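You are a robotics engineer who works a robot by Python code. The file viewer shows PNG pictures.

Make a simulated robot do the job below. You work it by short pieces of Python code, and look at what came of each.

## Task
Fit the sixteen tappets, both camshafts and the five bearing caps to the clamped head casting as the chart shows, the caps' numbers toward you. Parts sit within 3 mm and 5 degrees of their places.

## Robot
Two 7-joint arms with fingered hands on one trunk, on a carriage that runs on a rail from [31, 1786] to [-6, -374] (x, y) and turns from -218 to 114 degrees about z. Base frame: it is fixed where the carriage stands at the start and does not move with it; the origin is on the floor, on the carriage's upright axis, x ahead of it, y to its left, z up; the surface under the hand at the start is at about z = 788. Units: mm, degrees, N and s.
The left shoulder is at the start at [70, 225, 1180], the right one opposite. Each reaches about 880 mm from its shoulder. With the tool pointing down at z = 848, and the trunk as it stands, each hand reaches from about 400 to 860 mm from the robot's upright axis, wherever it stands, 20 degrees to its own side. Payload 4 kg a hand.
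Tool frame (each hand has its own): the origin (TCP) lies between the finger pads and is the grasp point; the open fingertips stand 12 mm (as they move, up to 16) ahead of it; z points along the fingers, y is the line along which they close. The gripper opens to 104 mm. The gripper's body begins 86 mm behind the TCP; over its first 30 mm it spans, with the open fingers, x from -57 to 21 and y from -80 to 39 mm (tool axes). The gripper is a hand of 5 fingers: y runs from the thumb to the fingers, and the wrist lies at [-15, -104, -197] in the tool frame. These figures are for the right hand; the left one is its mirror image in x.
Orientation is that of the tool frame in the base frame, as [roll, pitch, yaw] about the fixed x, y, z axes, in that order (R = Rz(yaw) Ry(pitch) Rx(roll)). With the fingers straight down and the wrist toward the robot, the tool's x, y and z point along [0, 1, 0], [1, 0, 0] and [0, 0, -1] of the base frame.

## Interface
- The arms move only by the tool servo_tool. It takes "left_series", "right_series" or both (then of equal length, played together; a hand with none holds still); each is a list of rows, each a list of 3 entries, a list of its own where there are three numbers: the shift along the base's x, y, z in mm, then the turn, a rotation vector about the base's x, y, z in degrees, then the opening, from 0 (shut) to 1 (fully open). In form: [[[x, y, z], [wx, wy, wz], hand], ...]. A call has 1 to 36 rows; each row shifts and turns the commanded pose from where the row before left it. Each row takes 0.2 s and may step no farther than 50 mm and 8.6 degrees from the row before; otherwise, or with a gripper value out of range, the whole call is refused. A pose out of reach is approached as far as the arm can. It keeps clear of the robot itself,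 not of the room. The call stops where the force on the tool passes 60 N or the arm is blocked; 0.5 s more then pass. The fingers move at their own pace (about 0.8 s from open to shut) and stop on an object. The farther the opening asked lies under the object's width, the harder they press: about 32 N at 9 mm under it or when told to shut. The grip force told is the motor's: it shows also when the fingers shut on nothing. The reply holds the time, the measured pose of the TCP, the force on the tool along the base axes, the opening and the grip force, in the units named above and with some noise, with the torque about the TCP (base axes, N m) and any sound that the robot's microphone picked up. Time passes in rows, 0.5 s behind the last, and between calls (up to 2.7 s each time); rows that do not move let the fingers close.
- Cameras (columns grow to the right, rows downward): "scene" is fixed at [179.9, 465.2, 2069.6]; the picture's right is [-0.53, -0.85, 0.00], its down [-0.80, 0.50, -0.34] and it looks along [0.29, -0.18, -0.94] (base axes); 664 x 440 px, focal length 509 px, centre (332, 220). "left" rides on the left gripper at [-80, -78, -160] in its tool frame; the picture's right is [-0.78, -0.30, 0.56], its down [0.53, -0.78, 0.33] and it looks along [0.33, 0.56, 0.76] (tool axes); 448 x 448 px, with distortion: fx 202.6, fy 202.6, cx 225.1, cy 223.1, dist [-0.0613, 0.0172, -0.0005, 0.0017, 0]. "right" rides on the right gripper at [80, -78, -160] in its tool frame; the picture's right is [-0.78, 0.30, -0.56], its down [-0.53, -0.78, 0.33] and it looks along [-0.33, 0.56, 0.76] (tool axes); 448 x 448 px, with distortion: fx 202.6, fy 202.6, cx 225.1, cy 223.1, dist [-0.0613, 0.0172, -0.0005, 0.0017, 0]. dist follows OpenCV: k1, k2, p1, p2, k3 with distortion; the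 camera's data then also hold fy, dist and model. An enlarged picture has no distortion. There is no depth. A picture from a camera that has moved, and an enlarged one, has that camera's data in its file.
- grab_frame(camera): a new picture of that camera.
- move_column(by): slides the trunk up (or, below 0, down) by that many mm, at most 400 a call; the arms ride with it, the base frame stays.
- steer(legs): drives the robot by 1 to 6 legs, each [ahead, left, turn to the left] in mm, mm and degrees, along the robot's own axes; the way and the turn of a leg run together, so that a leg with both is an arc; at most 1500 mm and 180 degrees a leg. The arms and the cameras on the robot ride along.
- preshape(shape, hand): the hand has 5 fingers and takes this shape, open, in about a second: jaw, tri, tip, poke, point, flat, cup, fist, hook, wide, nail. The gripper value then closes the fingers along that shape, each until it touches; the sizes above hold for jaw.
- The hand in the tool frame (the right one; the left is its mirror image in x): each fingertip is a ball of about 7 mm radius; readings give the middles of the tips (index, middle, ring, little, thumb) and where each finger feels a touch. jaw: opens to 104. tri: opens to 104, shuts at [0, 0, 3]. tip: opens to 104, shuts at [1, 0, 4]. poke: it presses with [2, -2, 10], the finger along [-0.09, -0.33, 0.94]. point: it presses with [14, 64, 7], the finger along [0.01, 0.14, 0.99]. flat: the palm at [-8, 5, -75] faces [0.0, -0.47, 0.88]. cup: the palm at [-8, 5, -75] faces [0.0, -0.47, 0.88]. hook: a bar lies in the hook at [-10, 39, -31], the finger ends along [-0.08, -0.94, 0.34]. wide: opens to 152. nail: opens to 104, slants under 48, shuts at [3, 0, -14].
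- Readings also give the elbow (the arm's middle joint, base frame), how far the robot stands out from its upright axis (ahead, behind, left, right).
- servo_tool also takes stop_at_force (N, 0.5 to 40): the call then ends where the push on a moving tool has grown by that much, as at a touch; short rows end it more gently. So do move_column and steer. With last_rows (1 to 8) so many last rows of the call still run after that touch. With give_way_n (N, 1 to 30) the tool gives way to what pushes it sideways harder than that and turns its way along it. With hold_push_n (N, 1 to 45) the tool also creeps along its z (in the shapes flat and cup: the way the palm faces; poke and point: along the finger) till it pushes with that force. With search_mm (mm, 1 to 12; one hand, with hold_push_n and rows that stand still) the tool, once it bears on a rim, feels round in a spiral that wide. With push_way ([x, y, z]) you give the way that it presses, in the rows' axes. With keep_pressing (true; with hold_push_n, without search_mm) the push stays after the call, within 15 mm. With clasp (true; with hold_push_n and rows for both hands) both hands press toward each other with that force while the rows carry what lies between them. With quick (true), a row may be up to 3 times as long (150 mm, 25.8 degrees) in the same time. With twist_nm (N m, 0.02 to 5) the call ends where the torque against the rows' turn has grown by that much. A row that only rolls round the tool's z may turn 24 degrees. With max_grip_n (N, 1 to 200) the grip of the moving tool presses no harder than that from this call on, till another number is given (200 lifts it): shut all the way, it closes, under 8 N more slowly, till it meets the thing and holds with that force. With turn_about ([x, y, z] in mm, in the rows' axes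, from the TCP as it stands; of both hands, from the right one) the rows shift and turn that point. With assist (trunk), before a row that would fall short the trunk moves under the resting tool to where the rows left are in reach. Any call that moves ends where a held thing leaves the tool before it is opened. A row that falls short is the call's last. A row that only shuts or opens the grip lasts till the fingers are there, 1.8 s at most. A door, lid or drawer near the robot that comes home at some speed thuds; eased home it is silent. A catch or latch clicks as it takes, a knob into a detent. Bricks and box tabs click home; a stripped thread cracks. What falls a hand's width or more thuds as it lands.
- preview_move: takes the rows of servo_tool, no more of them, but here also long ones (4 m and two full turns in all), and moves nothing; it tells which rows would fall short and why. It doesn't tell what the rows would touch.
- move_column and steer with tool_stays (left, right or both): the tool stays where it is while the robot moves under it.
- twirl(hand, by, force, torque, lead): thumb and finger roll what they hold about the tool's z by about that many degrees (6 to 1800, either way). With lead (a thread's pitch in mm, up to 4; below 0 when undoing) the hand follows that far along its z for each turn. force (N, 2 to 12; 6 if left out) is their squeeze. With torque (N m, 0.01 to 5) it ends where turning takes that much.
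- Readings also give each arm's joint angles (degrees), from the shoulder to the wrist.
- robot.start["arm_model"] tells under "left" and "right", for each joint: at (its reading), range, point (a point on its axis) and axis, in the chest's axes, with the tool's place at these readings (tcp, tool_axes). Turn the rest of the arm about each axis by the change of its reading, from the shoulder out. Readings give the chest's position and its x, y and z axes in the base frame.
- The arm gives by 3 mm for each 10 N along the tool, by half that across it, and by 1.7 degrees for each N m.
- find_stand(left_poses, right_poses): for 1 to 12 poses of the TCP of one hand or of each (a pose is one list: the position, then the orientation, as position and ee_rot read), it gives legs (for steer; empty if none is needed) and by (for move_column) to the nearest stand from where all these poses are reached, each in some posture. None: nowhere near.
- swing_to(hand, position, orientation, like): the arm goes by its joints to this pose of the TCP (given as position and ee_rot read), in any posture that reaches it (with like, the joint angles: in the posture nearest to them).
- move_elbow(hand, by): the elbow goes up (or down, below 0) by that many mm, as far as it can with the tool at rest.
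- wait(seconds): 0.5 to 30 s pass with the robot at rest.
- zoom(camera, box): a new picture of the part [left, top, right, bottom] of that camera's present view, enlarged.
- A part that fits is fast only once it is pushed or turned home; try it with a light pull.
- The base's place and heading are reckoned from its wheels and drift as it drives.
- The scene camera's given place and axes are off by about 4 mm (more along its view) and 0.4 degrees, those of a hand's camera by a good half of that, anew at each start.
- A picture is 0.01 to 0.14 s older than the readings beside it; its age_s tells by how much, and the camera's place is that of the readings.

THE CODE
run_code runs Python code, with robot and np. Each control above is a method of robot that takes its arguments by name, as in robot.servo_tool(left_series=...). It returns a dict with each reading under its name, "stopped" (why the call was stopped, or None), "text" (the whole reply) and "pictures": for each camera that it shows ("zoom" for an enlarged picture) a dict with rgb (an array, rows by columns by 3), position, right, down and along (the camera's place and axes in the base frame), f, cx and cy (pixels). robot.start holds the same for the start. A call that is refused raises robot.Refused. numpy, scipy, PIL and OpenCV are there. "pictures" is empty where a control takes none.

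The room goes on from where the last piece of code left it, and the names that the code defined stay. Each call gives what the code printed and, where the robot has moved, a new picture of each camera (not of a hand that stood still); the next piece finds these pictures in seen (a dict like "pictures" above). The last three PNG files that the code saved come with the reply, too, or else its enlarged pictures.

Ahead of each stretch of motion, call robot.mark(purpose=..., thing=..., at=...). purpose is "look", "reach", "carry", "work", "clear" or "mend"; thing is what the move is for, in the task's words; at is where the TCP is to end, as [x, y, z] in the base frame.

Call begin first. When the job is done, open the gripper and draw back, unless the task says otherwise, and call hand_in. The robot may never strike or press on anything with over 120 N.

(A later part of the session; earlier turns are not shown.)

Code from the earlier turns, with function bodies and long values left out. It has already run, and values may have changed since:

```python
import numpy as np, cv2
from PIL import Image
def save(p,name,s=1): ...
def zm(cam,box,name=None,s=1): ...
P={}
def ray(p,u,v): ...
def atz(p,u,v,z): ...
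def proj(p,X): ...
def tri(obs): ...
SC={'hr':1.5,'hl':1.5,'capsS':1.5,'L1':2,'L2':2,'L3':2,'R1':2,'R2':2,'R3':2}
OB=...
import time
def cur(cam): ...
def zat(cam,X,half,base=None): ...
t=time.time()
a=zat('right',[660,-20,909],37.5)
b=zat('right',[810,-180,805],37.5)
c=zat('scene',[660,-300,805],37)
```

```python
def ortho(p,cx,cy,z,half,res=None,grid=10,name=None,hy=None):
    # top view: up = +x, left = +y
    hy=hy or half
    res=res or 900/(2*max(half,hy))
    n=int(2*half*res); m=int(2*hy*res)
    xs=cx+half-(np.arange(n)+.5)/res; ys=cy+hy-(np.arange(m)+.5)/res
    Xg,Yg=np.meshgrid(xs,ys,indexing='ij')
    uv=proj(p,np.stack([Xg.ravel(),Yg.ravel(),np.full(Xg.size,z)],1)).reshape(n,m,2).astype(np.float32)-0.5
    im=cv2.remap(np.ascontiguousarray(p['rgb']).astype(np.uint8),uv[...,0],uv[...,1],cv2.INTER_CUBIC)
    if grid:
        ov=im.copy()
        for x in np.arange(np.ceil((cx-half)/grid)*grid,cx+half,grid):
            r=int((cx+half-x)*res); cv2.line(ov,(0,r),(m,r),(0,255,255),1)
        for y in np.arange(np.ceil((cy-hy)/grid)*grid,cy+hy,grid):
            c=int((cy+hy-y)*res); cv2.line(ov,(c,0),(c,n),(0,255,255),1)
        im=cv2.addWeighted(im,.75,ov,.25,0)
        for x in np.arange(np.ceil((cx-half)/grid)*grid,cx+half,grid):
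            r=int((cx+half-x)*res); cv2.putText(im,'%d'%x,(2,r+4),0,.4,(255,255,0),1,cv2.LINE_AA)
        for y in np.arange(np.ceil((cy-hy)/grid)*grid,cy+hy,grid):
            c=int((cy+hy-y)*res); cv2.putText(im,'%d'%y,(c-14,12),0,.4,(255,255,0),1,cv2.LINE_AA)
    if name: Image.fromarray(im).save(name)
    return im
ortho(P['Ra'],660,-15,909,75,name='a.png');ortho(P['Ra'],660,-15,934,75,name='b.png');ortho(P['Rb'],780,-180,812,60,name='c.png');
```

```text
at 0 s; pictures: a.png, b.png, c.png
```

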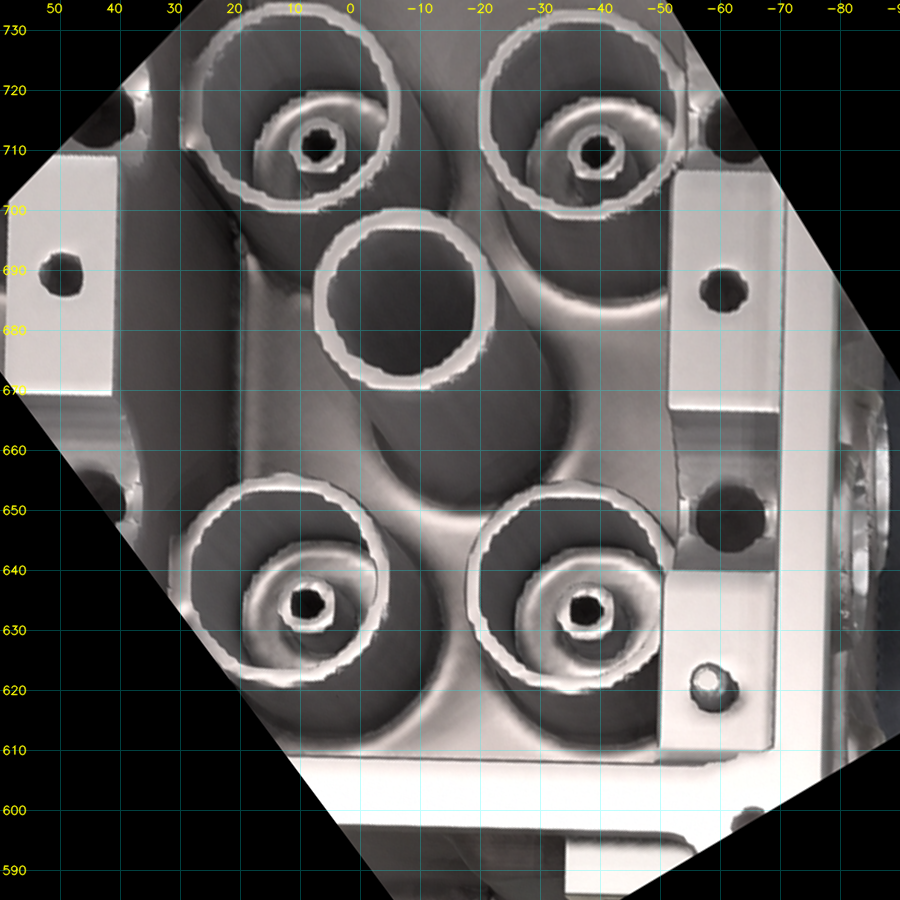

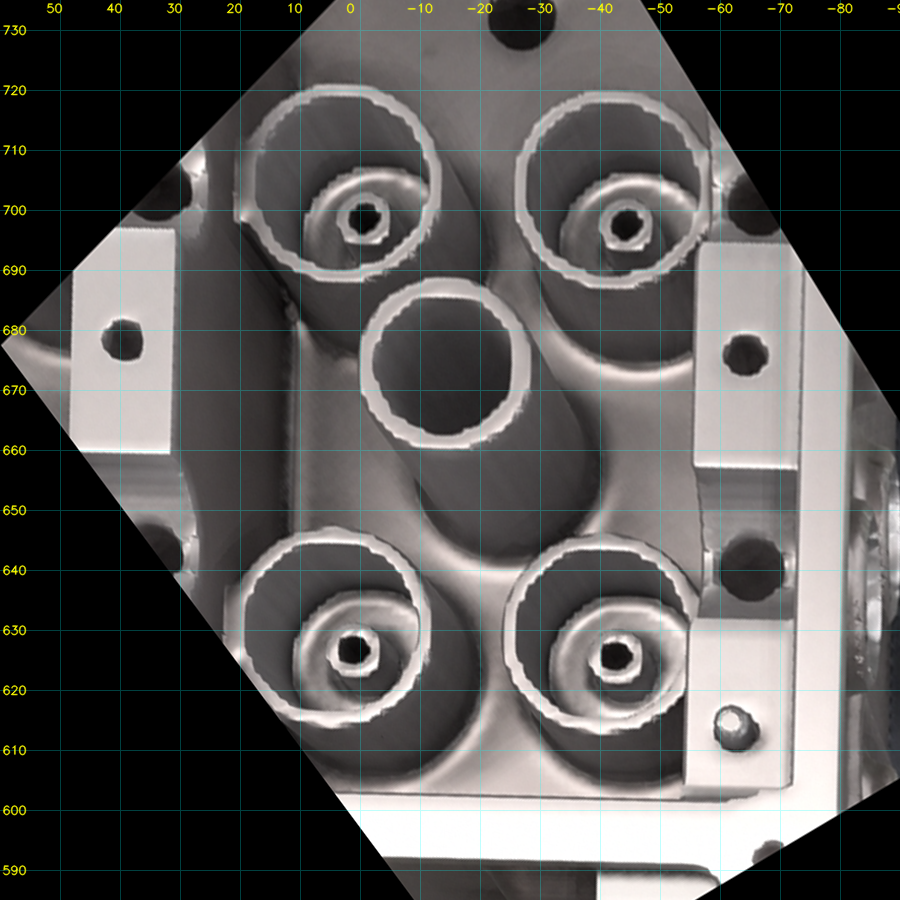

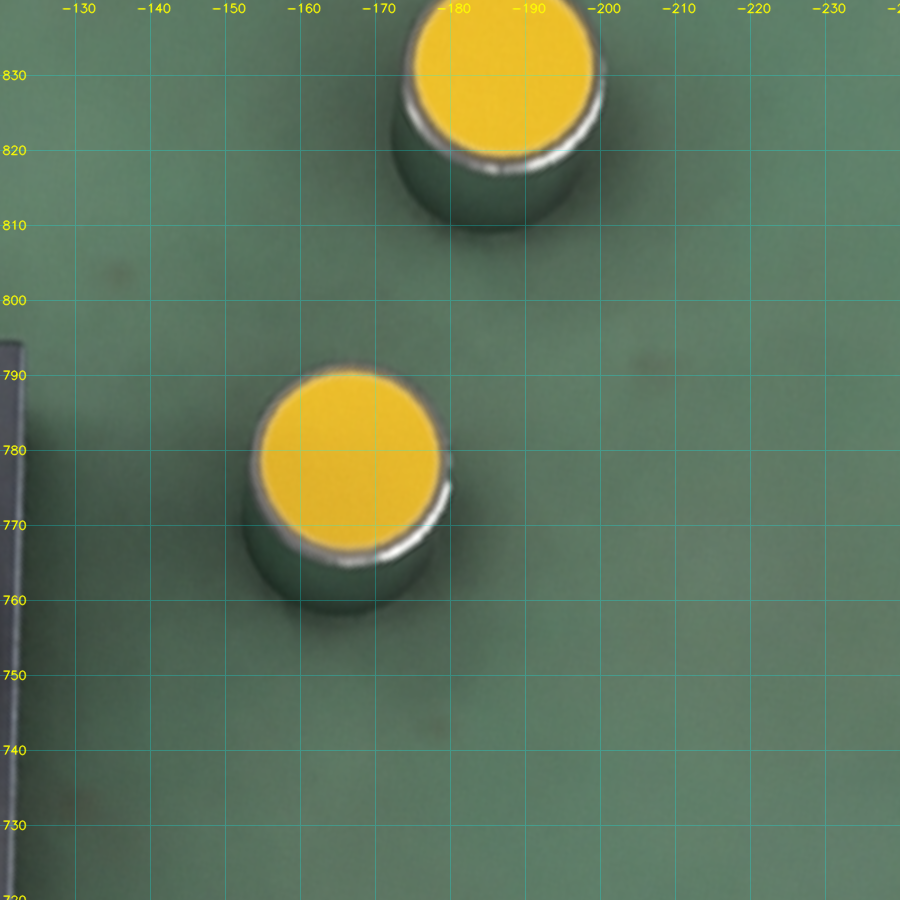

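```python
from scipy.ndimage import map_coordinates, gaussian_filter
from scipy.optimize import least_squares
from scipy.spatial.transform import Rotation as Rot
import pickle
# pixel convention: continuous coords with pixel i covering [i,i+1]
def samp(img,uv):
    return map_coordinates(img,[uv[:,1]-.5,uv[:,0]-.5],order=1,mode='nearest')
def chan(p,col=None):
    r=p['rgb'].astype(float)
    if col is None: return r.mean(2)
    R,G,B=r[...,0],r[...,1],r[...,2]
    return {'r':R-G,'g':G-(R+B)/2,'b':B-R,'y':(R+G)/2-B}[col]
def fitc(p,X,r,pol=1,col=None,search=5,band=1.2,n=72,r2=None):
    """circle on a level plane; pol=+1: brighter outside. returns centre, radius, score, rms"""
    img=gaussian_filter(chan(p,col),0.7); X=np.array(X,float)
    th=np.arange(n)*2*np.pi/n; e=np.stack([np.cos(th),np.sin(th),0*th],1)
    H,W=img.shape
    def S(pts): return samp(img,proj(p,pts.reshape(-1,3))).reshape(pts.shape[:-1])
    g=np.arange(-search,search+.01,0.5); C=np.array([[a,b,0] for a in g for b in g])+X
    d=0.8
    D=pol*(S(C[:,None]+e*(r+d))-S(C[:,None]+e*(r-d)))
    sc=np.clip(D,-25,50).mean(1)
    if r2: sc=sc+np.clip(-pol*(S(C[:,None]+e*(r2+d))-S(C[:,None]+e*(r2-d))),-25,50).mean(1)
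    c=C[sc.argmax()].copy(); score=sc.max(); rr=r
    for it in range(3):
        t=np.arange(-band,band+.001,0.1)
        pts=c+e[:,None]*(rr+t)[None,:,None]
        G=pol*(S(pts+e[:,None]*.3)-S(pts-e[:,None]*.3))
        k=G.argmax(1); gm=G.max(1); ok=(gm>max(4,0.25*np.median(gm)))&(k>0)&(k<len(t)-1)
        q=pts[np.arange(n),k]; uv=proj(p,q); ok&=(uv[:,0]>1)&(uv[:,0]<W-1)&(uv[:,1]>1)&(uv[:,1]<H-1)
        if ok.sum()<n*.35: return None
        q=q[ok]
        f=least_squares(lambda v:np.hypot(q[:,0]-v[0],q[:,1]-v[1])-v[2],[c[0],c[1],rr],loss='soft_l1',f_scale=.2)
        c[:2]=f.x[:2]; rr=f.x[2]
    return dict(c=c,r=rr,score=score,rms=float(np.sqrt(np.mean(f.fun**2))),frac=ok.mean())
# rough model
FE={}
def headpt(a,b,z,H=(682.0,146.0,-1.1)):
    # a: toward back, b: toward left, from the centre hole of wall 3
    t=np.radians(H[2]); return np.array([H[0]+a*np.cos(t)-b*np.sin(t),H[1]+a*np.sin(t)+b*np.cos(t),z])
pitch=105.5
for i in range(5): FE['w%d'%(i+1)]=dict(X=headpt(0,(2-i)*pitch,934),r=3.6,pol=1)
for j in range(4):
    b=(1.5-j)*pitch
    FE['T%d'%(j+1)]=dict(X=headpt(0,b,928),r=11.5,pol=1,r2=14.2)
    for s,k in((1,1),(-1,2)):
        FE['B%d'%(2*j+k)]=dict(X=headpt(39.5,b+s*23.7,909),r=15.2,pol=1,r2=17.3)
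        FE['F%d'%(2*j+k)]=dict(X=headpt(-39.5,b+s*23.7,909),r=15.2,pol=1,r2=17.3)
# tappets from the scene picture
S0=robot.start['pictures']['scene']
tp={'y1':(401,77),'y2':(405,93),'y3':(460,62),'y4':(497,114),'g1':(425,119),'g2':(531,105),'g3':(537,148),'g4':(456,183),
    'b1':(455,107),'b2':(437,150),'b3':(464,157),'b4':(510,171),'r1':(503,77),'r2':(504,151),'r3':(488,177),'r4':(475,195)}
for k,(u,v) in tp.items():
    FE[k]=dict(X=atz(S0,u+.5,v+.5,804),r=12,pol=-1,col=k[0]); print(k,FE[k]['X'])
def tiles(cam,names,half,base=None,Xf=None):
    """zoom tiles that cover the named features"""
    base=base or cur(cam); H,W=base['rgb'].shape[:2]; hw=half*W/H
    Xf=Xf or (lambda k:FE[k]['X'])
    U={};
    for k in names:
        X=Xf(k)
        if (X-base['position'])@base['along']<30: continue
        d=(X-base['position']); 
        if d@base['along']/np.linalg.norm(d)<0.5: continue
        rr=FE[k].get('r2',FE[k]['r'])+5
        q=proj(base,[X+[rr*np.cos(a),rr*np.sin(a),0] for a in np.arange(8)*np.pi/4]); lo=q.min(0); hi=q.max(0)
        if lo[0]<0 or lo[1]<0 or hi[0]>W or hi[1]>H: continue
        U[k]=(lo,hi)
    out={}
    while U:
        best=None
        for k,(lo,hi) in U.items():
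            for k2,(lo2,hi2) in U.items():
                l=min(max(lo[0]-1,0),W-2*hw); t=min(max(lo2[1]-1,0),H-2*half)
                ins=[m for m,(a,b) in U.items() if a[0]>=l and a[1]>=t and b[0]<=l+2*hw and b[1]<=t+2*half]
                if best is None or len(ins)>len(best[2]): best=(l,t,ins)
        l,t,ins=best
        if not ins: break
        p=robot.zoom(camera=cam,box=[float(l),float(t),float(l+2*hw),float(t+2*half)])['pictures']['zoom']
        for m in ins: out[m]=p; del U[m]
    return out
t=time.time()
TL={'scene':tiles('scene',list(FE),45),'right':tiles('right',list(FE),50),'left':tiles('left',list(FE),50)}
print(time.time()-t,{c:len(v) for c,v in TL.items()})
for c in TL:
    for k,p in TL[c].items():
        f=FE[k]; r=fitc(p,f['X'],f['r'],f['pol'],f.get('col'),search=12 if 'col' in f else 9,r2=f.get('r2'))
        print(c,k,None if r is None else (r['c']-f['X'],round(r['r'],2),round(r['score']),round(r['rms'],2),round(r['frac'],2)))
```

```text
6  804. ]
g3 [ 445.4 -377.2  804. ]
g4 [ 479.6 -121.6  804. ]
b1 [ 673.1 -262.9  804. ]
b2 [ 588.3 -137.2  804. ]
b3 [ 531.1 -187.8  804. ]
b4 [ 429.9 -268.7  804. ]
r1 [ 680.2 -444.3  804. ]
r2 [ 486.9 -293.4  804. ]
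r3 [ 447.6 -206.4  804. ]
r4 [ 424.1 -143.8  804. ]
18.5586097240448 {'scene': 41, 'right': 27, 'left': 27}
scene w2 (array([2.3, 1.8, 0. ]), np.float64(3.43), 50, 0.18, np.float64(1.0))
scene w3 (array([ 2.5, -0.7,  0. ]), np.float64(3.46), 50, 0.2, np.float64(1.0))
scene w4 (array([ 2.8, -2.1,  0. ]), np.float64(3.43), 50, 0.18, np.float64(1.0))
scene T1 (array([2.1, 2.7, 0. ]), np.float64(11.79), 99, 0.25, np.float64(1.0))
scene B2 (array([2.9, 2.4, 0. ]), np.float64(15.43), 92, 0.24, np.float64(1.0))
scene F2 (array([2.5, 2.3, 0. ]), np.float64(15.44), 97, 0.27, np.float64(1.0))
scene T2 (array([2.8, 1. , 0. ]), np.float64(11.27), 41, 0.47, np.float64(0.57))
scene B3 (array([2.9, 0.8, 0. ]), np.float64(15.44), 90, 0.25, np.float64(0.94))
scene F3 (array([2.5, 1.6, 0. ]), np.float64(14.85), 27, 0.37, np.float64(0.4))
scene B4 (array([3. , 0.2, 0. ]), np.float64(15.44), 93, 0.24, np.float64(1.0))
scene F4 (array([-2.8, -5.3,  0. ]), np.float64(14.8), 14, 0.48, np.float64(0.46))
scene T3 (array([ 2.5, -1.4,  0. ]), np.float64(11.84), 90, 0.19, np.float64(1.0))
scene B5 (array([ 3.2, -1.3,  0. ]), np.float64(15.33), 82, 0.26, np.float64(0.96))
scene F5 (array([ 2.8, -1.4,  0. ]), np.float64(15.4), 63, 0.28, np.float64(0.67))
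scene B6 (array([ 3.3, -1.9,  0. ]), np.float64(15.28), 89, 0.26, np.float64(1.0))
scene F6 (array([ 2.9, -2. ,  0. ]), np.float64(15.3), 95, 0.32, np.float64(0.99))
scene T4 (array([ 2.8, -1.4,  0. ]), np.float64(11.78), 91, 0.23, np.float64(1.0))
scene B7 (array([ 3.5, -1.5,  0. ]), np.float64(15.36), 80, 0.24, np.float64(1.0))
scene F7 (array([ 3.2, -1.6,  0. ]), np.float64(15.38), 78, 0.33, np.float64(0.82))
scene w5 (array([ 3.2, -0.5,  0. ]), np.float64(3.42), 50, 0.21, np.float64(1.0))
scene B8 (array([ 3.6, -2.1,  0. ]), np.float64(15.41), 81, 0.27, np.float64(1.0))
scene F8 (array([ 3.4, -2.3,  0. ]), np.float64(15.36), 88, 0.26, np.float64(1.0))
scene y1 (array([5.1, 1. , 0. ]), np.float64(12.12), 50, 0.12, np.float64(1.0))
scene y2 (array([2.5, 0.2, 0. ]), np.float64(12.11), 50, 0.13, np.float64(1.0))
scene y4 (array([ 1.4, -0.9,  0. ]), np.float64(12.09), 50, 0.14, np.float64(1.0))
scene g1 (array([2.7, 0.3, 0. ]), np.float64(12.02), 45, 0.12, np.float64(1.0))
scene b1 (array([0.5, 2.2, 0. ]), np.float64(12.14), 50, 0.14, np.float64(1.0))
scene b2 (array([ 2.6, -0.4,  0. ]), np.float64(12.04), 40, 0.45, np.float64(0.76))
scene r1 (array([ 3.3, -1. ,  0. ]), np.float64(12.07), 50, 0.14, np.float64(1.0))
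scene r2 (array([ 2.9, -0.8,  0. ]), np.float64(12.06), 50, 0.12, np.float64(1.0))
scene g2 (array([2.9, 1.5, 0. ]), np.float64(11.94), 45, 0.12, np.float64(1.0))
scene g3 (array([1.6, 0.8, 0. ]), np.float64(12.02), 46, 0.13, np.float64(1.0))
scene g4 (array([-0. , -1.3,  0. ]), np.float64(11.97), 48, 0.13, np.float64(1.0))
scene b3 (array([ 0.9, -0.9,  0. ]), np.float64(12.07), 50, 0.12, np.float64(1.0))
scene b4 (array([1. , 0.6, 0. ]), np.float64(11.3), 38, 0.64, np.float64(0.65))
scene r3 (array([-0.4,  1.2,  0. ]), np.float64(12.06), 50, 0.09, np.float64(1.0))
scene w1 (array([2.2, 3.4, 0. ]), np.float64(3.53), 50, 0.19, np.float64(1.0))
scene B1 (array([2.7, 2.9, 0. ]), np.float64(15.45), 94, 0.23, np.float64(0.97))
scene F1 (array([2.4, 2.9, 0. ]), np.float64(15.46), 95, 0.36, np.float64(0.97))
scene y3 (array([ 2.2, -0.9,  0. ]), np.float64(12.06), 50, 0.12, np.float64(1.0))
scene r4 (array([1.3, 0. , 0. ]), np.float64(12.03), 50, 0.11, np.float64(1.0))
right w4 (array([-1.7, -1.1,  0. ]), np.float64(3.38), 50, 0.16, np.float64(1.0))
right T3 (array([-1.7, -0.4,  0. ]), np.float64(11.79), 97, 0.25, np.float64(1.0))
right B5 (array([-1.2,  0.3,  0. ]), np.float64(15.29), 90, 0.29, np.float64(0.96))
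right B6 (array([-1.4, -0.4,  0. ]), np.float64(15.28), 88, 0.25, np.float64(0.99))
right F6 (array([-1.4, -0.2,  0. ]), np.float64(15.33), 80, 0.25, np.float64(0.82))
right T4 (array([-2.2, -0.2,  0. ]), np.float64(11.69), 99, 0.25, np.float64(1.0))
right B7 (array([-1.7,  0.2,  0. ]), np.float64(15.33), 87, 0.24, np.float64(0.93))
right F7 (array([-1.6,  0.6,  0. ]), np.float64(15.28), 95, 0.31, np.float64(0.99))
right F8 (array([-2. , -0.1,  0. ]), np.float64(15.37), 84, 0.33, np.float64(0.88))
right w5 (array([-2.2,  0.7,  0. ]), np.float64(3.49), 50, 0.15, np.float64(1.0))
right y1 (array([-3.6,  1.2,  0. ]), np.float64(11.98), 50, 0.14, np.float64(1.0))
right y2 (array([-5.3,  0.5,  0. ]), np.float64(11.95), 50, 0.14, np.float64(1.0))
right g1 (array([-4.1,  0.8,  0. ]), np.float64(11.81), 47, 0.11, np.float64(1.0))
right b1 (array([-7.4,  6.1,  0. ]), np.float64(12.08), 50, 0.13, np.float64(1.0))
right b2 (array([-4.1,  2.9,  0. ]), np.float64(11.59), 49, 0.36, np.float64(1.0))
right y4 (array([-7. ,  3.3,  0. ]), np.float64(11.95), 50, 0.11, np.float64(1.0))
right g3 (array([-7.1,  5.3,  0. ]), np.float64(12.07), 48, 0.07, np.float64(1.0))
right b3 (array([-6.5,  3.6,  0. ]), np.float64(12.05), 50, 0.09, np.float64(1.0))
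right b4 (array([-3.6,  4.2,  0. ]), np.float64(12.04), 32, 0.44, np.float64(0.62))
right r2 (array([-5.1,  3.7,  0. ]), np.float64(12.13), 50, 0.08, np.float64(1.0))
right y3 (array([-7.4,  1.5,  0. ]), np.float64(11.89), 50, 0.15, np.float64(1.0))
right g2 (array([-4.8,  5.2,  0. ]), np.float64(11.62), 23, 0.18, np.float64(0.69))
right r1 None
right g4 (array([-4.7, -0.2,  0. ]), np.float64(11.87), 50, 0.06, np.float64(1.0))
right r3 (array([-7.9,  6. ,  0. ]), np.float64(12.18), 50, 0.04, np.float64(1.0))
right r4 (array([-3.1,  1.5,  0. ]), np.float64(12.01), 50, 0.06, np.float64(1.0))
right B8 (array([-2. , -0.3,  0. ]), np.float64(15.35), 93, 0.21, np.float64(0.99))
left w1 (array([-3.3,  4.2,  0. ]), np.float64(3.23), 50, 0.28, np.float64(1.0))
left w2 (array([-3.2,  2.6,  0. ]), np.float64(3.27), 50, 0.16, np.float64(1.0))
left w3 (array([-3.1, -0.2,  0. ]), np.float64(3.33), 50, 0.15, np.float64(1.0))
left T1 (array([-3.3,  3.5,  0. ]), np.float64(11.67), 94, 0.22, np.float64(1.0))
left B1 (array([-2.8,  4.4,  0. ]), np.float64(15.16), 62, 0.36, np.float64(0.67))
left F1 (array([-3. ,  4.2,  0. ]), np.float64(15.25), 94, 0.25, np.float64(0.96))
left B2 (array([-2.5,  3.7,  0. ]), np.float64(15.41), 91, 0.22, np.float64(0.92))
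left F2 (array([-2.8,  3.6,  0. ]), np.float64(15.2), 86, 0.32, np.float64(0.93))
left T2 (array([-3.2,  1.4,  0. ]), np.float64(11.69), 96, 0.22, np.float64(1.0))
left B3 (array([-2.4,  2. ,  0. ]), np.float64(15.37), 92, 0.28, np.float64(0.93))
left F3 (array([-2.7,  1.7,  0. ]), np.float64(15.3), 97, 0.26, np.float64(1.0))
left B4 (array([-2.4,  1.3,  0. ]), np.float64(15.37), 95, 0.24, np.float64(1.0))
left F4 (array([-2.7,  0.9,  0. ]), np.float64(15.33), 96, 0.25, np.float64(0.97))
left w4 (array([-2.8, -1.5,  0. ]), np.float64(3.3), 50, 0.25, np.float64(1.0))
left T3 (array([-3.2, -0.8,  0. ]), np.float64(11.72), 85, 0.19, np.float64(1.0))
left F5 (array([-2.6, -0.8,  0. ]), np.float64(15.25), 91, 0.26, np.float64(0.99))
left B6 (array([-2.4, -1. ,  0. ]), np.float64(15.28), 77, 0.26, np.float64(0.96))
left F6 (array([-2.6, -1.4,  0. ]), np.float64(15.24), 94, 0.26, np.float64(1.0))
left T4 (array([-2.8, -0.7,  0. ]), np.float64(11.68), 77, 0.21, np.float64(1.0))
left B7 (array([-2.2, -0.6,  0. ]), np.float64(15.34), 58, 0.31, np.float64(0.85))
left F7 (array([-2.3, -1.2,  0. ]), np.float64(15.21), 75, 0.26, np.float64(0.79))
left B8 (array([-2.1, -1.2,  0. ]), np.float64(15.33), 58, 0.35, np.float64(0.89))
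left w5 (array([-2.4,  0.2,  0. ]), np.float64(3.31), 50, 0.23, np.float64(1.0))
left F8 (array([-2.2, -1.7,  0. ]), np.float64(15.31), 83, 0.22, np.float64(1.0))
left y1 (array([-2.9,  3.5,  0. ]), np.float64(12.01), 26, 0.15, np.float64(0.5))
left y2 None
left B5 (array([-2.4, -0.5,  0. ]), np.float64(15.23), 76, 0.22, np.float64(1.0))
at 0 s; pictures: 036_zoom.png, 037_zoom.png, 038_zoom.png
```

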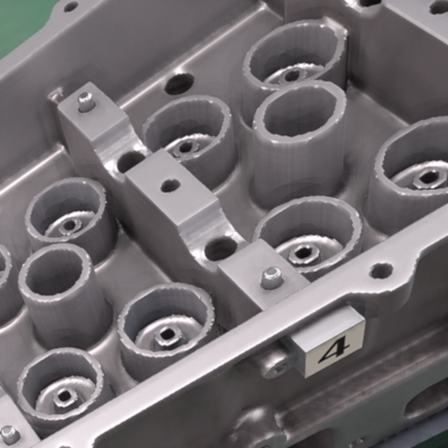

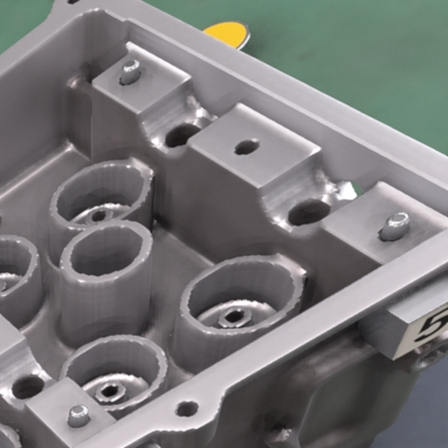

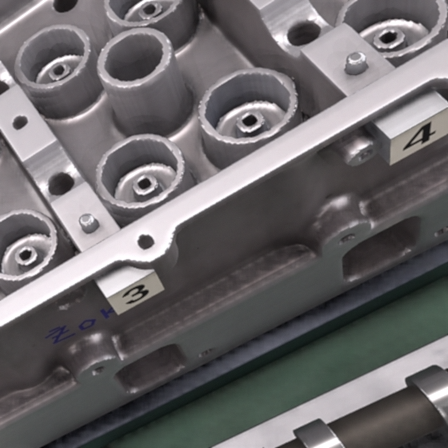

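```python
VIEWS=[]  # dict(cam,pos,R,stand,obs={name:(x,y)})
def camR(p):
    R=np.stack([p['right'],p['down'],p['along']],1); U,_,Vt=np.linalg.svd(R); return U@Vt
def ncoord(p,X):
    d=X-p['position']; return np.array([d@p['right'],d@p['down']])/(d@p['along'])
CAL={'scene':np.zeros(6),'left':np.zeros(6),'right':np.zeros(6)}  # shift (cam axes, mm), turn (cam axes, deg)
STAND=0; SOFF={0:np.zeros(3)}; SPOS={0:np.zeros(2)}; SPRI={}
def sT(st,off=None):
    # reported base frame -> world
    o=SOFF[st] if off is None else off; c=np.r_[SPOS[st],0]
    R=Rot.from_euler('z',o[2],degrees=True).as_matrix(); return R,c-R@c+np.r_[o[:2],0]
def corr(p,cam,st=None):
    st=STAND if st is None else st
    R=camR(p); c=CAL[cam]; pos=p['position']+R@c[:3]; R=R@Rot.from_rotvec(c[3:],degrees=True).as_matrix()
    if cam!='scene':
        Rs,ts=sT(st); pos=Rs@pos+ts; R=Rs@R
    q=dict(p); q.update(position=pos,right=R[:,0],down=R[:,1],along=R[:,2]); return q
def observe(cam,tl,search=6,verbose=False,st=None,minfrac=.75):
    st=STAND if st is None else st
    v=None
    for k,p in tl.items():
        f=FE[k]; q=corr(p,cam,st)
        r=fitc(q,f['X'],f['r'],f['pol'],f.get('col'),search=search,r2=f.get('r2'))
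        good=r is not None and r['frac']>=minfrac and r['rms']<.4 and abs(r['r']/f['r']-1)<.1 and r['score']>(55 if 'r2' in f else 30)
        if verbose: print(cam,k,good,None if r is None else (r['c']-f['X'],round(float(r['r']),2),round(r['score']),round(r['rms'],2),round(float(r['frac']),2)))
        if not good: continue
        if v is None: v=dict(cam=cam,pos=np.array(p['position']),R=camR(p),stand=st,obs={})
        v['obs'][k]=ncoord(q,r['c'])
    if v: VIEWS.append(v)
    return v
def zcls(k):
    return {'w':'w','T':'T','B':'B','F':'B','y':'t','g':'t','b':'t','r':'t'}.get(k[0],k[0])
def BA(verbose=True):
    names=sorted({k for v in VIEWS for k in v['obs']}); cl=sorted({zcls(k) for k in names})
    sts=[s for s in SOFF if s!=0]; cams=['scene','left','right']
    x0=np.concatenate([np.concatenate([FE[k]['X'][:2] for k in names]),[np.mean([FE[k]['X'][2] for k in names if zcls(k)==c]) for c in cl]]+[CAL[c] for c in cams]+[SOFF[s] for s in sts]+[v.get('e',np.zeros(6)) for v in VIEWS])
    ni={k:i for i,k in enumerate(names)}; n=len(names); ci={c:2*n+i for i,c in enumerate(cl)}; o1=2*n+len(cl); o2=o1+18; o3=o2+3*len(sts)
    zi=np.array([ci[zcls(k)] for k in names])
    pre=[(np.array([ni[k] for k in v['obs']]),np.array(list(v['obs'].values()))) for v in VIEWS]
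    def res(x,det=False):
        X=np.c_[x[:2*n].reshape(-1,2),x[zi]]; out=[]; D=[]
        for j,v in enumerate(VIEWS):
            c=x[o1+6*cams.index(v['cam']):][:6]; e=x[o3+6*j:][:6]
            pos=v['pos']+v['R']@c[:3]+e[:3]; R=Rot.from_rotvec(e[3:],degrees=True).as_matrix()@v['R']@Rot.from_rotvec(c[3:],degrees=True).as_matrix()
            if v['cam']!='scene' and v['stand']!=0:
                Rs,ts=sT(v['stand'],x[o2+3*sts.index(v['stand']):][:3]); pos=Rs@pos+ts; R=Rs@R
            idx,ob=pre[j]; d=(X[idx]-pos)@R
            r=(d[:,:2]/d[:,2:]-ob)*d[:,2:]**2/np.linalg.norm(d,axis=1,keepdims=True)
            out.append(r.ravel()/.2); D.append(np.sqrt((r**2).mean()))
            out.append(e/(np.array([.3]*3+[.06]*3) if v['cam']!='scene' else 1e-3))
        out.append(x[o1:o1+6]/[3,3,6,.3,.3,.3]); out.append(x[o1+6:o1+12]/[1.5,1.5,3,.18,.18,.18]); out.append(x[o1+12:o1+18]/[1.5,1.5,3,.18,.18,.18])
        for i,s in enumerate(sts): out.append((x[o2+3*i:][:3]-SPRI.get(s,np.zeros(3)))/[5,5,.7])
        out.append((x[:o1]-x0[:o1])/30)
        if det: return D
        return np.concatenate(out)
    f=least_squares(res,x0,loss='soft_l1',f_scale=2.5,x_scale='jac'); x=f.x
    C=np.linalg.pinv(f.jac.T@f.jac); sd=np.sqrt(np.diag(C))
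    for k in names: FE[k]['X']=np.r_[x[2*ni[k]:][:2],x[ci[zcls(k)]]]
    for k in FE:
        if k not in names and zcls(k) in ci: FE[k]['X'][2]=x[ci[zcls(k)]]
    for i,c in enumerate(cams): CAL[c]=x[o1+6*i:][:6].copy()
    for i,s in enumerate(sts): SOFF[s]=x[o2+3*i:][:3].copy()
    for j,v in enumerate(VIEWS): v['e']=x[o3+6*j:][:6].copy()
    if verbose:
        with np.printoptions(precision=2):
            print('rms',np.array(res(x,True)))
            for i,c in enumerate(cams): print(c,CAL[c],'sd',sd[o1+6*i:][:6])
            for i,s in enumerate(sts): print('stand',s,SOFF[s],sd[o2+3*i:][:3])
            print({c:(round(float(x[ci[c]]),2),round(float(sd[ci[c]]),2)) for c in cl},'sd xy',np.median(sd[:2*n].reshape(-1,2),0))
for c in TL: observe(c,TL[c],search=12)
BA()
VIEWS.clear()
FE['b2']['X'][:2]=[586,-134];FE['b4']['X'][:2]=[426,-265]
for c in TL: observe(c,TL[c],search=5)
BA()
for k in FE: print(k,FE[k]['X'],[v['cam'][0] for v in VIEWS if k in v['obs']])
Image.new('RGB',(8,8)).save('a.png')
```

```text
rms [0.26 0.29 0.05]
scene [ 3.91 -2.63 -0.   -0.28 -0.15  0.28] sd [2.45 2.05 4.29 0.09 0.11 0.12]
left [-0.73  0.09  2.03  0.19 -0.01  0.18] sd [1.24 1.22 1.91 0.13 0.12 0.12]
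right [-0.21  0.16  0.23  0.2  -0.06 -0.17] sd [1.27 1.18 1.96 0.12 0.11 0.12]
{'B': (910.7, 2.94), 'T': (928.76, 2.86), 't': (802.35, 3.51), 'w': (934.55, 2.84)} sd xy [1.98 1.58]
rms [0.26 0.29 0.05]
scene [ 4.08 -2.71  0.43 -0.29 -0.15  0.29] sd [2.47 2.06 4.3  0.09 0.11 0.12]
left [-0.82  0.2   1.73  0.18 -0.01  0.18] sd [1.24 1.22 1.9  0.13 0.12 0.12]
right [-0.38  0.22 -0.16  0.2  -0.07 -0.17] sd [1.28 1.18 1.95 0.12 0.11 0.12]
{'B': (911.22, 2.93), 'T': (929.27, 2.86), 't': (802.96, 3.5), 'w': (935.04, 2.84)} sd xy [1.98 1.58]
w1 [684.5 360.8 935. ] ['s']
w2 [681.9 254.1 935. ] ['s', 'l']
w3 [679.4 146.5 935. ] ['s', 'l']
w4 [677.   40.2 935. ] ['s', 'r', 'l']
w5 [674.9 -63.  935. ] ['s', 'r', 'l']
T1 [682.9 307.6 929.3] ['s', 'l']
B1 [723.1 330.7 911.2] ['s']
F1 [644.1 332.5 911.2] ['s', 'l']
B2 [721.9 283.  911.2] ['s', 'l']
F2 [643.  284.7 911.2] ['s', 'l']
T2 [680.4 200.5 929.3] ['l']
B3 [720.5 223.6 911.2] ['s', 'l']
F3 [641.7 225.2 911.2] ['l']
B4 [719.4 175.9 911.2] ['s', 'l']
F4 [640.6 177.4 911.2] ['l']
T3 [677.9  93.5 929.3] ['s', 'r', 'l']
B5 [717.9 116.6 911.2] ['s', 'r', 'l']
F5 [639.3 118.1 911.2] ['l']
B6 [716.8  68.9 911.2] ['s', 'r', 'l']
F6 [638.1  70.4 911.2] ['s', 'r', 'l']
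T4 [675.7 -11.4 929.3] ['s', 'r', 'l']
B7 [715.6  11.7 911.2] ['s', 'r', 'l']
F7 [636.9  13.2 911.2] ['s', 'r', 'l']
B8 [714.6 -35.9 911.2] ['s', 'r', 'l']
F8 [635.9 -34.5 911.2] ['s', 'r', 'l']
y1 [ 837.5 -186.2  803. ] ['s', 'r']
y2 [ 783.9 -165.5  803. ] ['s', 'r']
y3 [ 784.2 -366.   803. ] ['s', 'r']
y4 [ 585.  -347.3  803. ] ['s', 'r']
g1 [ 683.2 -164.1  803. ] ['s', 'r']
g2 [ 557.5 -446.   803. ] ['s']
g3 [ 440.  -371.8  803. ] ['s', 'r']
g4 [ 474.8 -120.6  803. ] ['s', 'r']
b1 [ 666.9 -256.5  803. ] ['s', 'r']
b2 [ 584.7 -133.5  803. ] ['r']
b3 [ 525.5 -184.6  803. ] ['s', 'r']
b4 [ 426. -265.  803.] []
r1 [ 675.4 -440.5  803. ] ['s']
r2 [ 483.  -289.8  803. ] ['s', 'r']
r3 [ 440.6 -200.9  803. ] ['s', 'r']
r4 [ 420.9 -141.2  803. ] ['s', 'r']
at 0 s; pictures: a.png
```

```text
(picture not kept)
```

```python
AM=robot.start['arm_model']
def fk(side,q,full=False):
    m=AM[side]; R=np.eye(3); t=np.zeros(3); pts=[];ax=[]
    for i in range(7):
        a=np.array(m['axis'][i]); a=a/np.linalg.norm(a); p=np.array(m['point'][i])
        pts.append(R@p+t); ax.append(R@a)
        th=np.radians(q[i]-m['at'][i]); K=np.array([[0,-a[2],a[1]],[a[2],0,-a[0]],[-a[1],a[0],0]])
        Ri=np.eye(3)+np.sin(th)*K+(1-np.cos(th))*K@K
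        t=R@(p-Ri@p)+t; R=R@Ri
    P_=R@np.array(m['tcp'])+t; Rt=R@np.array(m['tool_axes']).T
    return (P_,Rt,np.array(pts),np.array(ax)) if full else (P_,Rt)
def Rz(d): return Rot.from_euler('z',d,degrees=True).as_matrix()
def Rv(v): return Rot.from_rotvec(v,degrees=True).as_matrix()
R0=np.array([[0,1,0],[1,0,0],[0,0,-1.]]).T
def eul(R): return Rot.from_matrix(R).as_euler('xyz',degrees=True)
def Re(e): return Rot.from_euler('xyz',e,degrees=True).as_matrix()
def ik(side,pos,R,chest,q0,it=60):
    # chest=(x,y,z,heading)
    Rc=Rz(chest[3]); pt=Rc.T@(np.array(pos)-chest[:3]); Rt=Rc.T@R
    rg=np.array(AM[side]['range']); q=np.array(q0,float); mid=rg.mean(1); hw=(rg[:,1]-rg[:,0])/2
    for k in range(it):
        p,Rr,pts,ax=fk(side,q,True)
        e=np.r_[pt-p,Rot.from_matrix(Rt@Rr.T).as_rotvec()*200]
        J=np.c_[np.cross(ax,p-pts),ax*200].T
        Jp=J.T@np.linalg.inv(J@J.T+25*np.eye(6)); u=(q-mid)/hw
        dq=Jp@e+(np.eye(7)-Jp@J)@(-0.15*u**5)*(k<it-8)
        s=np.abs(dq).max(); dq*=min(1,.3/max(s,1e-9))
        q=np.clip(q+np.degrees(dq),rg[:,0]+1,rg[:,1]-1)
    p,Rr=fk(side,q); err=np.linalg.norm(pt-p)+200*Rot.from_matrix(Rt@Rr.T).magnitude()
    return q,err,np.minimum(q-rg[:,0],rg[:,1]-q).min()
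qR=AM['right']['at']; qL=AM['left']['at']
for ch in [(0,0,1180,0),(0,0,1180,25),(1,60,1180,25),(2,100,1180,20),(2,100,1180,35),(3,150,1180,10),(3,150,1180,20)]:
    out=[]
    for k,yaws in [('B1',(0,25)),('F1',(0,-25)),('y1',(0,)),('y3',(0,-20)),('r1',(0,-30)),('r4',(0,)),('g3',(0,))]:
        for yw in yaws:
            q,e,m=ik('right',FE[k]['X']+[0,0,5],Rz(yw)@R0,np.array(ch,float),qR); out.append('%s/%d:%s'%(k,yw,'%d'%m if e<1 else 'X%d'%e))
    print(ch,' '.join(out))
print(robot.find_stand(right_poses=[list(map(float,FE[k]['X']))+[180,0,90] for k in ['B1','F1','y1','y3','r1','r4','g3']])['text'])
```

```text
(0, 0, 1180, 0) B1/0:X385 B1/25:X327 F1/0:X285 F1/-25:X483 y1/0:X60 y3/0:X45 y3/-20:29 r1/0:10 r1/-30:34 r4/0:3 g3/0:15
(0, 0, 1180, 25) B1/0:X16 B1/25:14 F1/0:16 F1/-25:X54 y1/0:36 y3/0:13 y3/-20:41 r1/0:16 r1/-30:32 r4/0:X75 g3/0:12
(1, 60, 1180, 25) B1/0:24 B1/25:32 F1/0:29 F1/-25:19 y1/0:26 y3/0:X29 y3/-20:37 r1/0:X64 r1/-30:41 r4/0:X104 g3/0:18
(2, 100, 1180, 20) B1/0:23 B1/25:31 F1/0:28 F1/-25:19 y1/0:14 y3/0:X90 y3/-20:25 r1/0:X102 r1/-30:46 r4/0:X85 g3/0:26
(2, 100, 1180, 35) B1/0:41 B1/25:43 F1/0:36 F1/-25:25 y1/0:20 y3/0:X126 y3/-20:26 r1/0:X132 r1/-30:44 r4/0:X14 g3/0:9
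(3, 150, 1180, 10) B1/0:15 B1/25:22 F1/0:22 F1/-25:13 y1/0:X85 y3/0:X286 y3/-20:X38 r1/0:X164 r1/-30:30 r4/0:X26 g3/0:33
(3, 150, 1180, 20) B1/0:34 B1/25:40 F1/0:37 F1/-25:28 y1/0:1 y3/0:X210 y3/-20:6 r1/0:X169 r1/-30:33 r4/0:X38 g3/0:29
legs: [[1.0, 58.1, 0.0], [0.0, 0.0, 60.0]]
by: 0.0
at 0 s; pictures: scene
```

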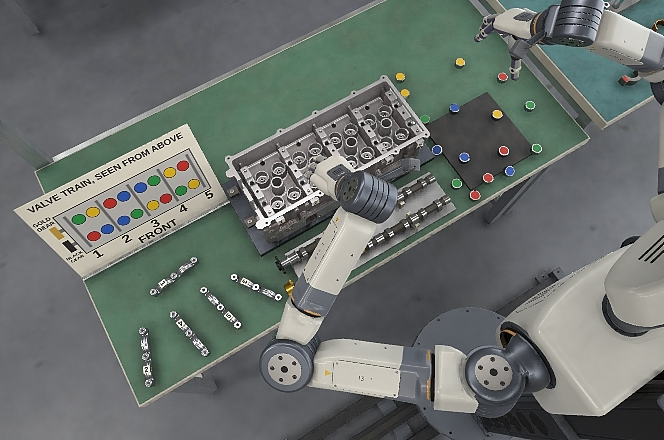

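```python
robot.mark(purpose='reach',thing='tappet',at=[583.6,-200.8,1166.1])
r=robot.preshape(shape='tip',hand='right'); print(r['text'])
zm('scene',[440,0,600,106],'a.png',1.5);
```

```text
time: 0.9
left_position: [517.8, 236.3, 1116.3]
left_ee_rot: [179.9, 0.0, 89.9]
left_contact_force: [0.0, 0.5, -0.5]
left_ft_torque: [-0.03, 0.0, -0.02]
left_grip_width: 103.6
left_grasp_force: 0.0
left_shape: jaw
left_fingertips: [[-6.0, 57.0, 3.3], [10.5, 59.6, 4.1], [27.9, 59.9, 0.0], [43.3, 58.0, -19.1], [-0.1, -59.3, 2.0]]
left_joint angles: [74.4, 52.2, -44.6, 119.3, 63.9, -103.3, 51.5]
left_elbow: [285.0, 483.4, 1133.2]
right_position: [583.4, -200.9, 1166.2]
right_ee_rot: [180.0, 0.0, 90.0]
right_contact_force: [-0.2, 0.1, -0.7]
right_ft_torque: [-0.02, 0.01, -0.03]
right_grip_width: 103.1
right_grasp_force: 0.1
right_shape: tip
right_fingertips: [[0.8, 59.0, 2.8], [-8.3, -2.4, -43.5], [-25.8, -7.3, -50.6], [-37.2, -8.4, -55.5], [0.2, -58.8, 2.6]]
right_joint angles: [95.3, 44.8, -64.6, 101.7, -111.1, 96.1, -129.3]
right_elbow: [321.3, -450.1, 1210.5]
trunk travel left (down, up): [-675.0, 265.0]
robot x, y, heading: [-1.7, 1.2, 0.2]
stands out: [650.0, 228.0, 2008.0, 596.0]
chest position: [-0.8, -0.6, 1179.1]
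chest axes: [[1.0, 0.0, 0.0], [0.0, 1.0, 0.0], [0.0, 0.0, 1.0]]
at 1 s; pictures: scene, a.png
```

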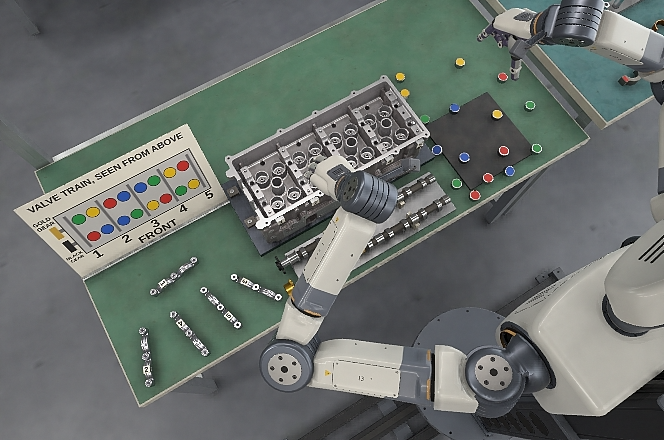

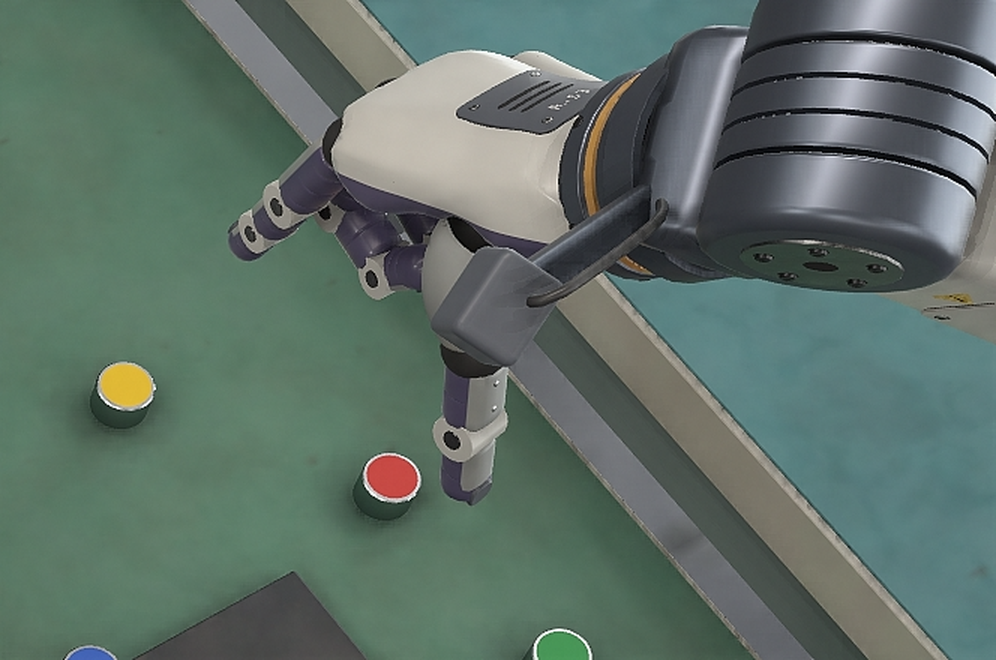

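```python
P['hS']=zm('scene',[455,5,566,79],'a.png',1.5)
P['hR']=zm('right',[170,170,350,350],'b.png',2)
last=r
```

```text
at 1 s; pictures: a.png, b.png
```

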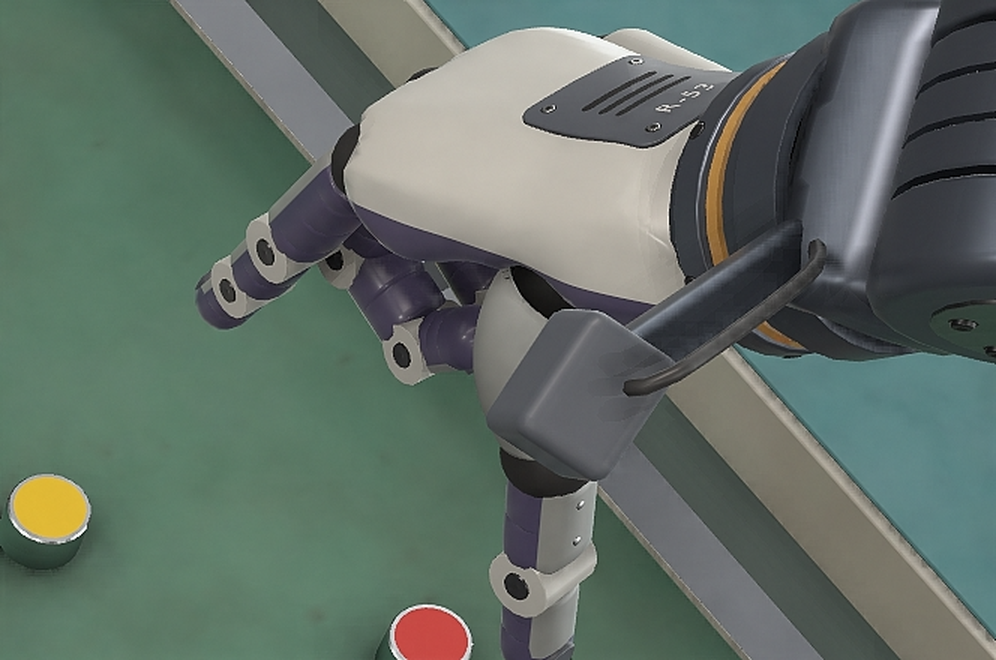

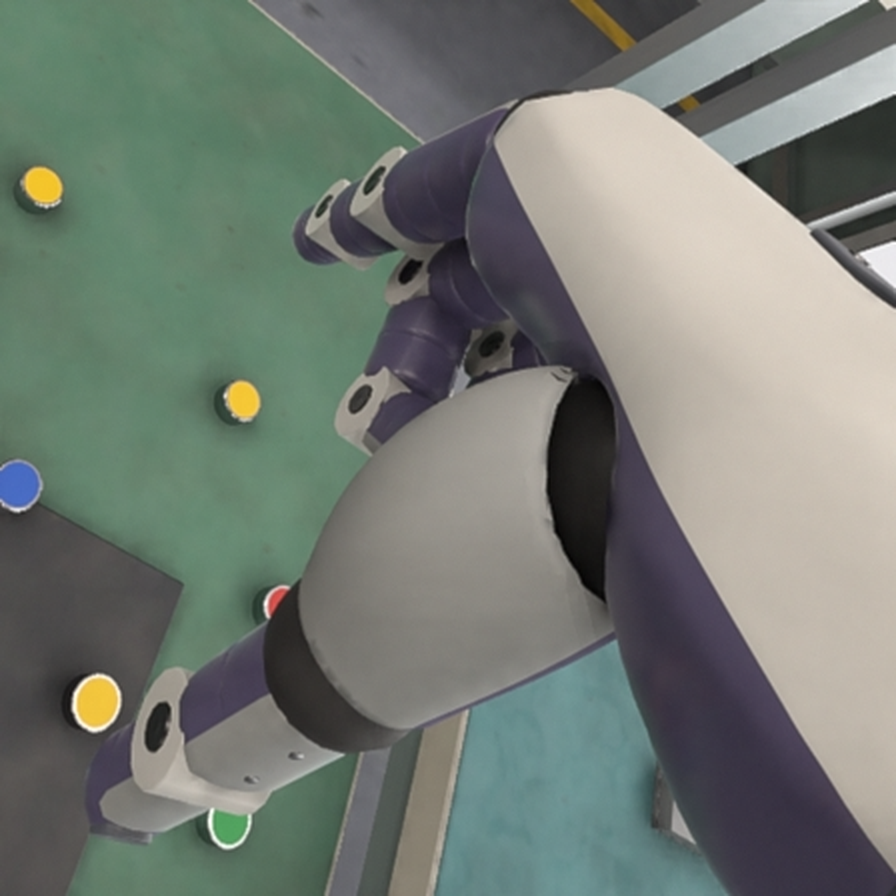

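```python
def pose(r,side):
    p=np.array(r[side+'_position'],float); R=Re(r[side+'_ee_rot']); Rs,ts=sT(STAND); return Rs@p+ts,Rs@R
tp_,tR=pose(last,'right')
def totool(p,tp,tR):
    q=dict(p); q['position']=tR.T@(p['position']-tp)
    for a in('right','down','along'): q[a]=tR.T@p[a]
    return q
hS=totool(corr(P['hS'],'scene'),tp_,tR); hR=totool(corr(P['hR'],'right'),tp_,tR)
print(hR['position'],hS['position'])
def atx(p,u,v,x):
    o,d=ray(p,u,v); return o+d*(x-o[0])/d[0]
for n,a,b,x in [('iPIP',(265,253),(374,180),12),('iDIP',(227,291),(323,209),10),('mPIP',(335,262),(409,271),-2),('mDIP',(402,355),(360,398),-2),('tIP',(516,586),(158,726),9),('iTip',(220,305),(318,238),.8)]:
    print(n,tri([(hS,a[0]/1.5,a[1]/1.5),(hR,b[0]/2,b[1]/2)]),atx(hR,b[0]/2,b[1]/2,x),atx(hS,a[0]/1.5,a[1]/1.5,x))
print(proj(hR,last['right_fingertips'])*2); print(proj(hS,last['right_fingertips'])*1.5)
print(atx(hR,335/2,665/2,0),atx(hR,580/2,490/2,0))
```

```text
[  79.7  -77.6 -161.5] [ 661.2 -403.4 -903.9]
iPIP (array([ 15.5,  36.4, -43.5]), [0.1, 0.1]) [ 12.   42.5 -37.3] [ 12.   38.8 -38.6]
iDIP (array([ 10.9,  45.4, -18.2]), [0.1, 0.1]) [ 10.   47.  -16.5] [ 10.   46.1 -16.7]
mPIP (array([  0.1,  27.8, -39. ]), [0.0, 0.0]) [ -2.   30.7 -35.8] [ -2.   29.2 -36.2]
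mDIP (array([  1.9,  -0.1, -37.4]), [0.3, 0.3]) [ -2.    3.7 -31.7] [ -2.    2.3 -31.8]
tIP (array([  6.8, -56. , -18.4]), [0.8, 0.8]) [  9.  -55.9 -21.4] [  9.  -58.  -22.2]
iTip (array([ 1.5, 52.4, -0.5]), [0.5, 0.5]) [ 0.8 53.2 -0.1] [ 0.8 52.8  1.2]
[[317.4 223.5]
 [423.7 432.4]
 [524.5 501.4]
 [594.6 535.1]
 [127.5 759.6]]
[[202.6 291.6]
 [451.8 323.4]
 [535.3 283.8]
 [584.6 250.6]
 [512.8 636.2]]
[  0.  -44.  -47.7] [  0.  -24.4 -86.3]
at 1 s; pictures: none, as the robot has not moved
```

```python
TAP=[k for k in FE if k[0] in 'ygbr']
def qfor(side,pos,R,ch,q0):
    return ik(side,pos,R,np.array(ch,float),q0,it=40)
for ch in [(1,40,1180,28),(1,60,1180,30),(1,60,1180,40),(2,90,1180,30),(1,40,1180,45)]:
    print(ch)
    for k,yaws in [('B1',(-10,10)),('F1',(-25,25)),('F8',(-25,25,90)),('y1',(20,45)),('y2',(45,)),('g1',(45,)),('y3',(-20,0,20)),('r1',(-30,0)),('g2',(-30,0)),('r4',(-20,0,30)),('g4',(0,30)),('r3',(-30,0,30)),('b4',(-30,0,30)),('g3',(-30,0))]:
        out=[]
        for yw in yaws:
            q,e,m=qfor('right',FE[k]['X']+[0,0,5],Rz(yw)@R0,ch,qR); out.append('%d:%s'%(yw,'%d'%m if e<1 else 'X%d'%e))
        print(k,' '.join(out),end=' | ')
    print()
a=zat('right',[540,-130,800],55); P['Rc']=a
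ortho(corr(a,'right'),530,-140,795,130,name='a.png',grid=20);
zm('scene',[50,150,215,260],'b.png',1.5);
```

```text
(1, 40, 1180, 28)
B1 -10:20 10:29 | F1 -25:20 25:38 | F8 -25:23 25:28 90:X243 | y1 20:X59 45:X318 | y2 45:X200 | g1 45:X119 | y3 -20:43 0:X2 20:X200 | r1 -30:38 0:X32 | g2 -30:19 0:35 | r4 -20:X60 0:X117 30:X15 | g4 0:X37 30:X23 | r3 -30:X19 0:X83 30:9 | b4 -30:X68 0:1 30:14 | g3 -30:1 0:13 | 
(1, 60, 1180, 30)
B1 -10:30 10:37 | F1 -25:26 25:39 | F8 -25:23 25:27 90:X254 | y1 20:X77 45:X299 | y2 45:X216 | g1 45:X154 | y3 -20:39 0:X36 20:X238 | r1 -30:42 0:X61 | g2 -30:22 0:34 | r4 -20:X83 0:X142 30:2 | g4 0:X56 30:X7 | r3 -30:X40 0:X18 30:11 | b4 -30:X74 0:5 30:17 | g3 -30:4 0:11 | 
(1, 60, 1180, 40)
B1 -10:36 10:39 | F1 -25:23 25:35 | F8 -25:20 25:22 90:X294 | y1 20:X82 45:X346 | y2 45:X259 | g1 45:X160 | y3 -20:40 0:X79 20:X1192 | r1 -30:38 0:X96 | g2 -30:16 0:31 | r4 -20:X155 0:X168 30:3 | g4 0:X95 30:7 | r3 -30:X96 0:X13 30:9 | b4 -30:X46 0:X32 30:8 | g3 -30:X14 0:X5 | 
(2, 90, 1180, 30)
B1 -10:36 10:41 | F1 -25:25 25:37 | F8 -25:25 25:26 90:X272 | y1 20:X108 45:X314 | y2 45:X242 | g1 45:X201 | y3 -20:30 0:X79 20:X308 | r1 -30:48 0:X102 | g2 -30:27 0:36 | r4 -20:X99 0:X122 30:6 | g4 0:X66 30:5 | r3 -30:X56 0:1 30:14 | b4 -30:X42 0:7 30:20 | g3 -30:8 0:13 | 
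(1, 40, 1180, 45)
B1 -10:34 10:38 | F1 -25:22 25:34 | F8 -25:18 25:19 90:X281 | y1 20:X82 45:X323 | y2 45:X293 | g1 45:X151 | y3 -20:47 0:X43 20:X228 | r1 -30:31 0:X90 | g2 -30:10 0:22 | r4 -20:X176 0:X254 30:1 | g4 0:X110 30:6 | r3 -30:X119 0:X53 30:2 | b4 -30:X73 0:X86 30:2 | g3 -30:X61 0:X71 |
at 1 s; pictures: a.png, b.png
```

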